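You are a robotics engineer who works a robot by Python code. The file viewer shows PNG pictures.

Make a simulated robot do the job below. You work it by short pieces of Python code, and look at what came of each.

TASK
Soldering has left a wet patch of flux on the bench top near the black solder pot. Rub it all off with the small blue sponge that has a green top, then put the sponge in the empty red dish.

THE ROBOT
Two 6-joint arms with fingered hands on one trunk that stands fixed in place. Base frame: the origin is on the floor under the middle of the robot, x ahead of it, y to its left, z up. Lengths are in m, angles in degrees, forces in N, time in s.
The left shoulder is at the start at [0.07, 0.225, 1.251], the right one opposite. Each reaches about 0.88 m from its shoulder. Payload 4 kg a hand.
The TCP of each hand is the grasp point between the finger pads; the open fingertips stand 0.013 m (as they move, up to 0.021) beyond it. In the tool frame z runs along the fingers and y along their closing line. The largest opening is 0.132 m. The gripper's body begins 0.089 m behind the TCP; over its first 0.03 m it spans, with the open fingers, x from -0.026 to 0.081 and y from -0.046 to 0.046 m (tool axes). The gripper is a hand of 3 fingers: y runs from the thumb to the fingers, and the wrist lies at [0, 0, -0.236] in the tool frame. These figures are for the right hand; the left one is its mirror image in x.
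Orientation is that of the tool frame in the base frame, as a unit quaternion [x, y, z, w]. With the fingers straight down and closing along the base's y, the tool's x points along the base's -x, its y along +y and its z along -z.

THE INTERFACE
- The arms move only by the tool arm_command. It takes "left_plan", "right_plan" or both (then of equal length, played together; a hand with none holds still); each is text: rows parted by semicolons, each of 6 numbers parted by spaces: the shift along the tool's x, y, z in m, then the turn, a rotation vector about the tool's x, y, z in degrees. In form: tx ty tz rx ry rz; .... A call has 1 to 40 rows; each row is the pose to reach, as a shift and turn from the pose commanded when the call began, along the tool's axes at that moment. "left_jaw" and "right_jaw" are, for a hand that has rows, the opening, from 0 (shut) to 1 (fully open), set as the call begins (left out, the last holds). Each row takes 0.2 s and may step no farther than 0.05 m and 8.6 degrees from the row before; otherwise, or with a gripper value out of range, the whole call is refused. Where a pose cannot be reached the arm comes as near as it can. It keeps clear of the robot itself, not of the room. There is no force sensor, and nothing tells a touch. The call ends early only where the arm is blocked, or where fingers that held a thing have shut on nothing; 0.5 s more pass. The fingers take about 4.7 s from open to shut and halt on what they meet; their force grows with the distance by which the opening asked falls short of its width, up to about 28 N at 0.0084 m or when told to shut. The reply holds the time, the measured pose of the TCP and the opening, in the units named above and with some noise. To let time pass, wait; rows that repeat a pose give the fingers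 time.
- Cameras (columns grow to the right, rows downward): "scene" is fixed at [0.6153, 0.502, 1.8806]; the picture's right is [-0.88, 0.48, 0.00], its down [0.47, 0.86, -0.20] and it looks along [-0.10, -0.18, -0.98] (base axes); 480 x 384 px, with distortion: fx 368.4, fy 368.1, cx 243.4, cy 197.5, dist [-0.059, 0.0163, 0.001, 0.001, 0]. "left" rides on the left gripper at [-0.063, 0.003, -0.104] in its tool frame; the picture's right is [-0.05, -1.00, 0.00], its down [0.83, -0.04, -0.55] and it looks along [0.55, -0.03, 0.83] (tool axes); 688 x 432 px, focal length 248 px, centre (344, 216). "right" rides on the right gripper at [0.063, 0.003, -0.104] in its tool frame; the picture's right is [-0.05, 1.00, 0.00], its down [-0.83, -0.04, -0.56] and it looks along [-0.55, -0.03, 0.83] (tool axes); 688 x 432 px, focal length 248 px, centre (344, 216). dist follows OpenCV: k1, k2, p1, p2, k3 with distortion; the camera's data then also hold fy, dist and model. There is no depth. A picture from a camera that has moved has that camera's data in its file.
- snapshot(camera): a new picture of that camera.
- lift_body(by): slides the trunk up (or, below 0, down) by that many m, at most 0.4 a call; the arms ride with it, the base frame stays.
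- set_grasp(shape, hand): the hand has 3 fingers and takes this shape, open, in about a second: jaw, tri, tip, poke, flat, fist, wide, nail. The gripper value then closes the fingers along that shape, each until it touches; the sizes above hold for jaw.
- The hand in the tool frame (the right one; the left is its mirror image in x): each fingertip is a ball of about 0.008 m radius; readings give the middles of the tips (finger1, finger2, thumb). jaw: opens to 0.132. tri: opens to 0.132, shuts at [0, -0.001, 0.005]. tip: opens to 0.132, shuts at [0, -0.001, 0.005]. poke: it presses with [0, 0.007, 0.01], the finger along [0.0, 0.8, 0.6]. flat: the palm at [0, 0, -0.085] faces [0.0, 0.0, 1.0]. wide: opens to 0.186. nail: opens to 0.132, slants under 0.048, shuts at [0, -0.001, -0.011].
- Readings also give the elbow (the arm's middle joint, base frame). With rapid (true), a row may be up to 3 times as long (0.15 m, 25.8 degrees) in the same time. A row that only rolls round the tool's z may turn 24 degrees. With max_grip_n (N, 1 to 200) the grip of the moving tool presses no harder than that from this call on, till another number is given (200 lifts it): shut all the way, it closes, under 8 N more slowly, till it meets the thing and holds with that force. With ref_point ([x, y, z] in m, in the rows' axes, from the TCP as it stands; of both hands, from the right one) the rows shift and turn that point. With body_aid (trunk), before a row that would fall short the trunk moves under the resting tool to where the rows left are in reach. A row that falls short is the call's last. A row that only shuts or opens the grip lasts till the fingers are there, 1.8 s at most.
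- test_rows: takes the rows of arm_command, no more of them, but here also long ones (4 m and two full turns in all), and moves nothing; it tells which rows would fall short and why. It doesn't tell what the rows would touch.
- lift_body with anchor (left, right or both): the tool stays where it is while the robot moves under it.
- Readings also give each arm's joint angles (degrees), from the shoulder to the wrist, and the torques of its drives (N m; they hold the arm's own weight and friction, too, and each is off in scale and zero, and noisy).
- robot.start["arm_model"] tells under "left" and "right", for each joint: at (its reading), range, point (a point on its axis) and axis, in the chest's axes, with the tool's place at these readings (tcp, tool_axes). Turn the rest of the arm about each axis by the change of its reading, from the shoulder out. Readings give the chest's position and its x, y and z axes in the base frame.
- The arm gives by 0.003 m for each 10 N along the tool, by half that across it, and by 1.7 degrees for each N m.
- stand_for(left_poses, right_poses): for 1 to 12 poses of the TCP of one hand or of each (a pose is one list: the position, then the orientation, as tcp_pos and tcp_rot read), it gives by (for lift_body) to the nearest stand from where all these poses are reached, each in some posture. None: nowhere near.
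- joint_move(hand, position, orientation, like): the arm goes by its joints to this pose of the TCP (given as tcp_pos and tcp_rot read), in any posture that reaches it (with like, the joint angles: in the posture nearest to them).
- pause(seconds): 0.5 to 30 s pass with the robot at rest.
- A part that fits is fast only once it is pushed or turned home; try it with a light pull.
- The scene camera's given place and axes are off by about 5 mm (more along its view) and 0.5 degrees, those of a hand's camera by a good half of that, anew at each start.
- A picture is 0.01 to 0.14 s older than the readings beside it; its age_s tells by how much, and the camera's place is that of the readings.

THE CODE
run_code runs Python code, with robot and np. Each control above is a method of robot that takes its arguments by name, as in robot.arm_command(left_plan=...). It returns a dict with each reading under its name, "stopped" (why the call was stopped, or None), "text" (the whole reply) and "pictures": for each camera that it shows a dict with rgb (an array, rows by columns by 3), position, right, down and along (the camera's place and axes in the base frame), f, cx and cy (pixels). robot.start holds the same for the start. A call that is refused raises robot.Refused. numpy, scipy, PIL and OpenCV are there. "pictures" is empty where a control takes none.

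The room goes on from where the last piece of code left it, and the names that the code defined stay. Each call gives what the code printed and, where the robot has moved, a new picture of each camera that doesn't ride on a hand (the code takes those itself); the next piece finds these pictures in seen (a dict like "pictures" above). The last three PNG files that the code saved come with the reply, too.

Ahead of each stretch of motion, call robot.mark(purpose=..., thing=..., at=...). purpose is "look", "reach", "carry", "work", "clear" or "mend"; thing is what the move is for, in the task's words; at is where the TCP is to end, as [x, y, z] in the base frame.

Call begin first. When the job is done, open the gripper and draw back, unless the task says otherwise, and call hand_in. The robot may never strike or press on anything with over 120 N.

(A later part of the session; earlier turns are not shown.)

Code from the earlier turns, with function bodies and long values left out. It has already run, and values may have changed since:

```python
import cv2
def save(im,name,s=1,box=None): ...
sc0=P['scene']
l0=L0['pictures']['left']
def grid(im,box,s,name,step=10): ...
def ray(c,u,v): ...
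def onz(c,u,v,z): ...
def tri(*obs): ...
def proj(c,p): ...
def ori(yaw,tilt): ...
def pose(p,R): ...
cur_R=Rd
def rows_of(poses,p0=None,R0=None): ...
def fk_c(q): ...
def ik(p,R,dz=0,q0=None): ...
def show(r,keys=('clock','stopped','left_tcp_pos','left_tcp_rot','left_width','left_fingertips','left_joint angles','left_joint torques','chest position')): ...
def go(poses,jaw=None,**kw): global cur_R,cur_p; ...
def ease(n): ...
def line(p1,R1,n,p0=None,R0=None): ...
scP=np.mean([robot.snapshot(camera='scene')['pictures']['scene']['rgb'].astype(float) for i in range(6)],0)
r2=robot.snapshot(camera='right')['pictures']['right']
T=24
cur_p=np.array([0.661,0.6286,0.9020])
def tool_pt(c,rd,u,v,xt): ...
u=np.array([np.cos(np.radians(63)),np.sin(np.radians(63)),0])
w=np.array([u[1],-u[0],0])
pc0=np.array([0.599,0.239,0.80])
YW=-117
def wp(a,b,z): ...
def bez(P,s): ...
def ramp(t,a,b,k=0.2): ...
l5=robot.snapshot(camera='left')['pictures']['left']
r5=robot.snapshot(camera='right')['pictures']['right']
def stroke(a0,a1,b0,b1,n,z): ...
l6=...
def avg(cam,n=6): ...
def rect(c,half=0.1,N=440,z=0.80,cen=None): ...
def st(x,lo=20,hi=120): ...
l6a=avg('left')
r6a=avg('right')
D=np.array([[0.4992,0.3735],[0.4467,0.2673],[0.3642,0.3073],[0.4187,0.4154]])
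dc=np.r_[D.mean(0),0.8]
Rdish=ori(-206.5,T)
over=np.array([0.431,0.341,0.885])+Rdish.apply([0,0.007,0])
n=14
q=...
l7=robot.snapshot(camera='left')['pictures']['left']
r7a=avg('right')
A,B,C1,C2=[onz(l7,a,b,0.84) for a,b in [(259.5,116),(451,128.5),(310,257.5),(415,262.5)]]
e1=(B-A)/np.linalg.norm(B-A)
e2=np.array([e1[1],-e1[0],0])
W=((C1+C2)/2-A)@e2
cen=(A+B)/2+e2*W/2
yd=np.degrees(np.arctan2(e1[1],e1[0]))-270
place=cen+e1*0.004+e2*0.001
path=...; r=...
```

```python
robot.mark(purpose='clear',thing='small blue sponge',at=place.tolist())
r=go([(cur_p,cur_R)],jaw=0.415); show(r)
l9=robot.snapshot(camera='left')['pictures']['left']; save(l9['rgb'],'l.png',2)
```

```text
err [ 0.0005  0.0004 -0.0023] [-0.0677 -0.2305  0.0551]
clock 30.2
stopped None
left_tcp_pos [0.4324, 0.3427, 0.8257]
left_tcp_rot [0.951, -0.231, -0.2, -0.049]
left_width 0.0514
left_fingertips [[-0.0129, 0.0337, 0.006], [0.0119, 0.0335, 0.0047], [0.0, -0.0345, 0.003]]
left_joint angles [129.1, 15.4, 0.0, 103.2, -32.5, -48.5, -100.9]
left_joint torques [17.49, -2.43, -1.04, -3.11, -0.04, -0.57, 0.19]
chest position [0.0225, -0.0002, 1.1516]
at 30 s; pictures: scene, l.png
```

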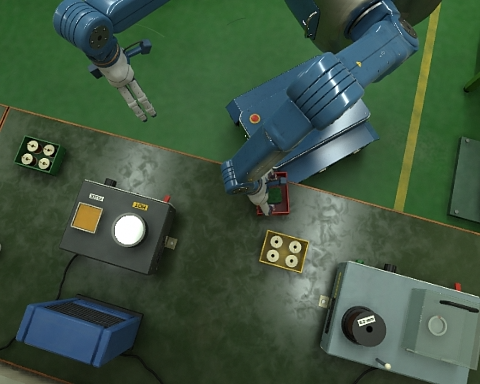

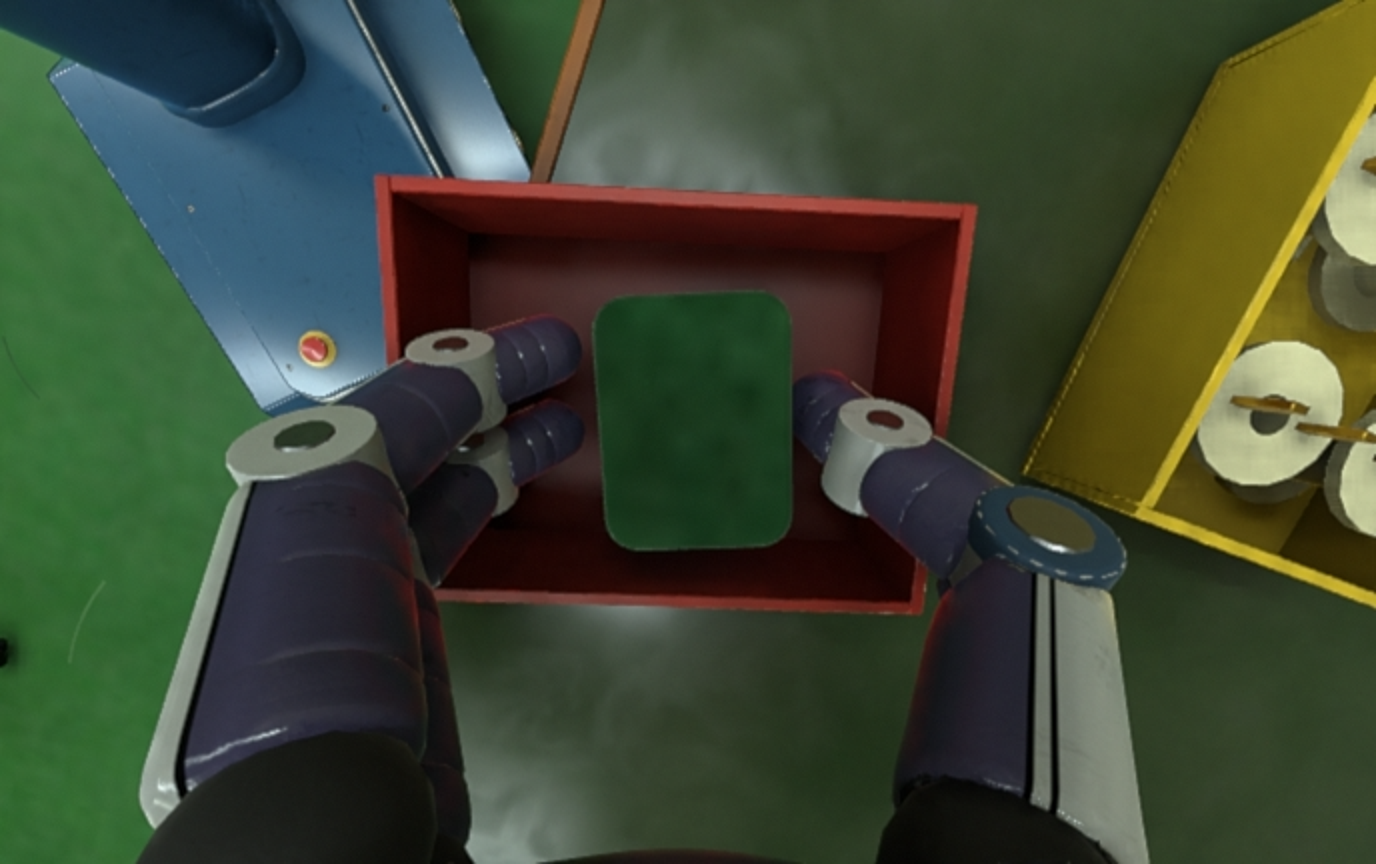

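```python
p1=cur_p+e1*0.001+[0,0,0.05]; p2=p1+e2*0.03+[0,0,0.10]
pa=line(p1,cur_R,4); pb=line(p2,cur_R,7,p1,cur_R)
t=robot.test_rows(left_plan=rows_of(pa+pb)); print(t['text'])
if t['text'].startswith('every row'):
    robot.mark(purpose='clear',thing='small blue sponge',at=p2.tolist())
    r=go(pa)
    if r['stopped'] is None: r=go(pb,jaw=1.0)
    print(r['text'])
    l10=avg('left'); save(l10['rgb'].astype(np.uint8),'l.png',2)
    scE=avg('scene'); save(np.hstack([scP[120:,:360],scE['rgb'][120:,:360]]).astype(np.uint8),'s.png',2.2)
    rE=avg('right'); save(np.hstack([st(rect(r2,0.12)),st(rect(rE,0.12)),st(rect(l10,0.12),20,160)]),'a.png',1.1)
```

```text
every row is in reach
left fingertips at the last pose, as now bent (base frame): [[0.432, 0.306, 0.976], [0.452, 0.295, 0.967], [0.474, 0.362, 0.973]]
err [ 0.0004  0.0017 -0.0033] [-0.0711 -0.3452  0.1584]
err [ 0.0016  0.0003 -0.002 ] [ 0.0412 -0.257   0.0319]
clock: 33.3
left_tcp_pos: [0.4606, 0.3297, 0.976]
left_tcp_rot: [0.951, -0.231, -0.2, -0.05]
left_width: 0.1317
left_shape: jaw
left_fingertips: [[-0.0117, 0.0737, 0.0048], [0.0119, 0.0736, 0.0051], [-0.0001, -0.0754, 0.005]]
left_joint angles: [146.5, 11.8, 0.0, 99.8, -24.0, -68.1, -108.7]
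left_joint torques: [15.95, -3.07, -1.06, -5.0, -0.02, -0.66, 0.16]
left_elbow: [0.2715, 0.2883, 1.3996]
right_tcp_pos: [0.6289, 0.0166, 1.1091]
right_tcp_rot: [0.013, 0.999, -0.016, -0.042]
right_width: 0.1317
right_shape: jaw
right_fingertips: [[0.0121, 0.074, 0.0045], [-0.0119, 0.0738, 0.0046], [-0.0005, -0.0741, 0.0047]]
right_joint angles: [110.2, -22.9, 0.0, -0.4, 8.0, -113.0, -64.4]
right_joint torques: [17.57, 1.89, -1.58, -62.25, -0.13, -0.14, 0.01]
right_elbow: [0.3586, -0.0975, 1.2272]
left joints allow a turn about the tool's z of: [60.0, -280.0]
trunk travel left (down, up): [-0.684, 0.156]
chest position: [0.0224, -0.0003, 1.1516]
chest axes: [[0.9998, 0.0, -0.0192], [0.0, 1.0, 0.0], [0.0192, 0.0, 0.9998]]
at 33 s; pictures: scene, l.png, s.png, a.png
```

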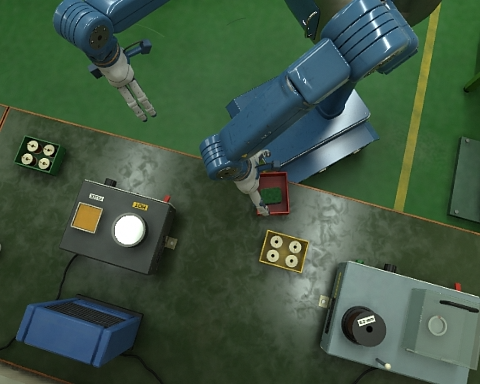

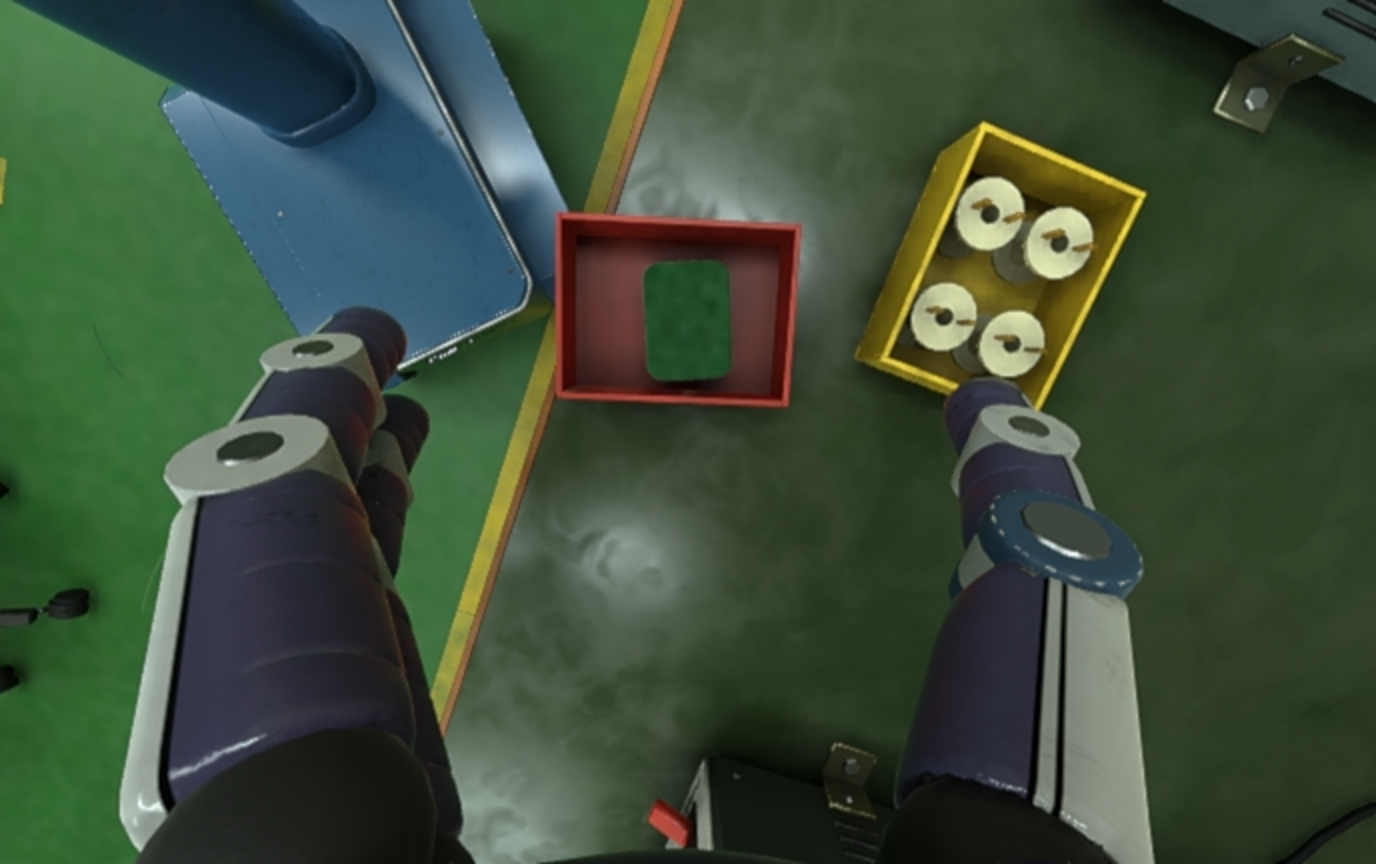

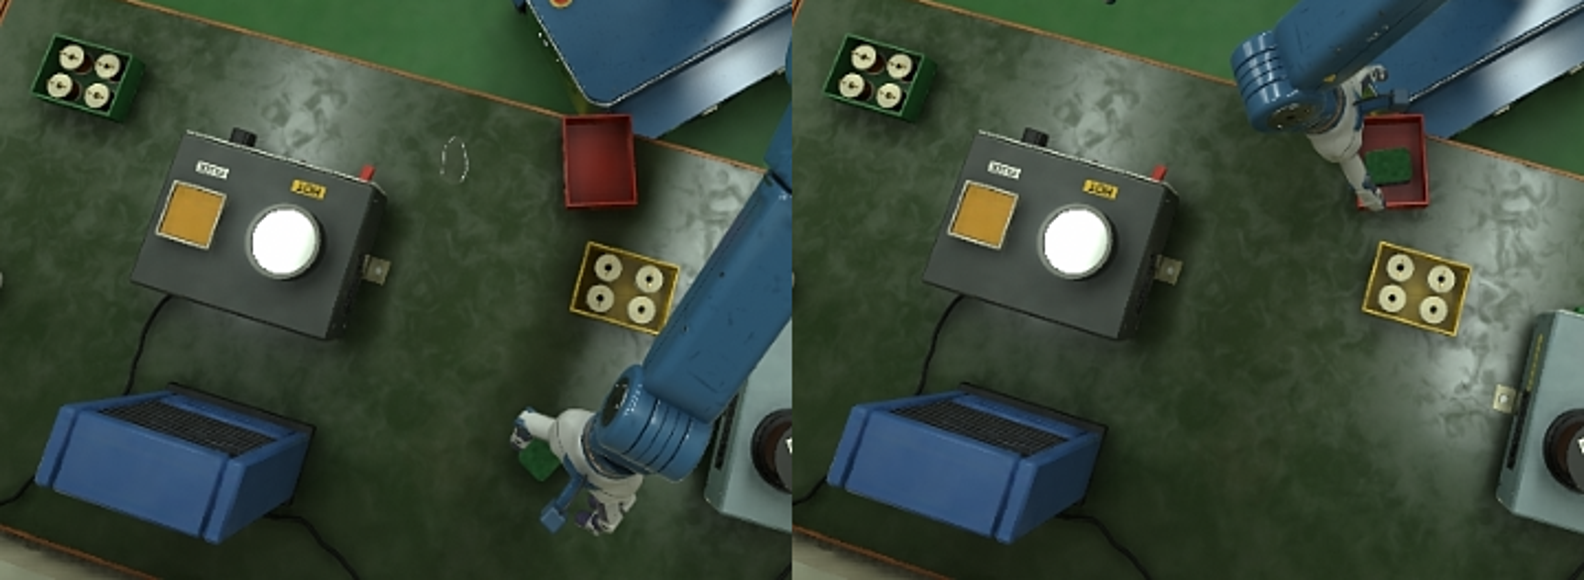

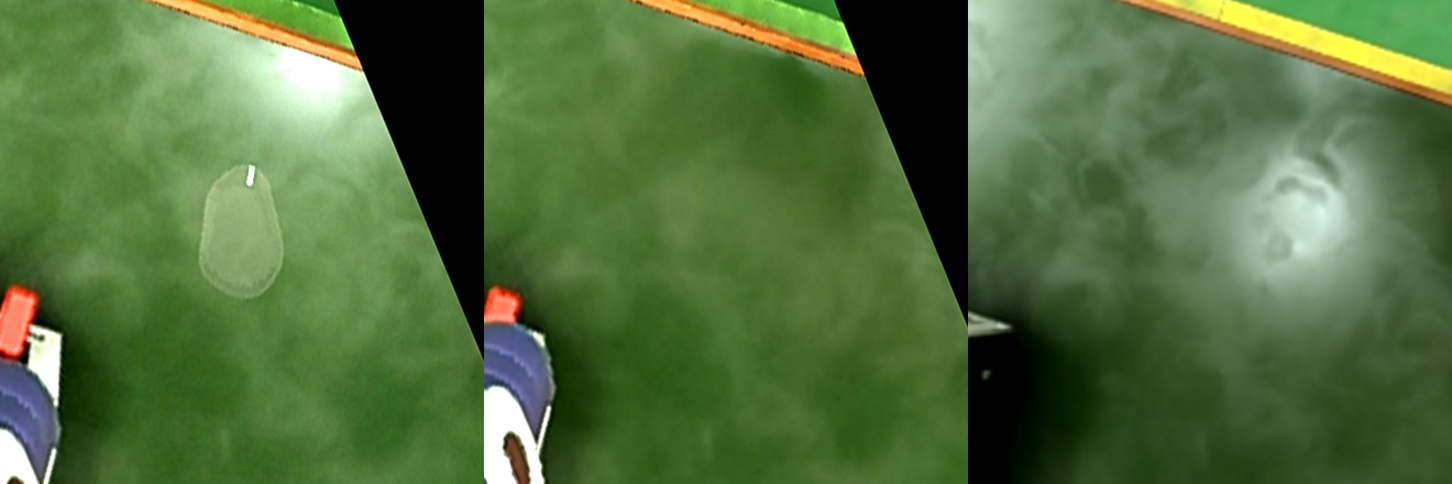

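Request:
hand_in()

```text
Handed in.
```

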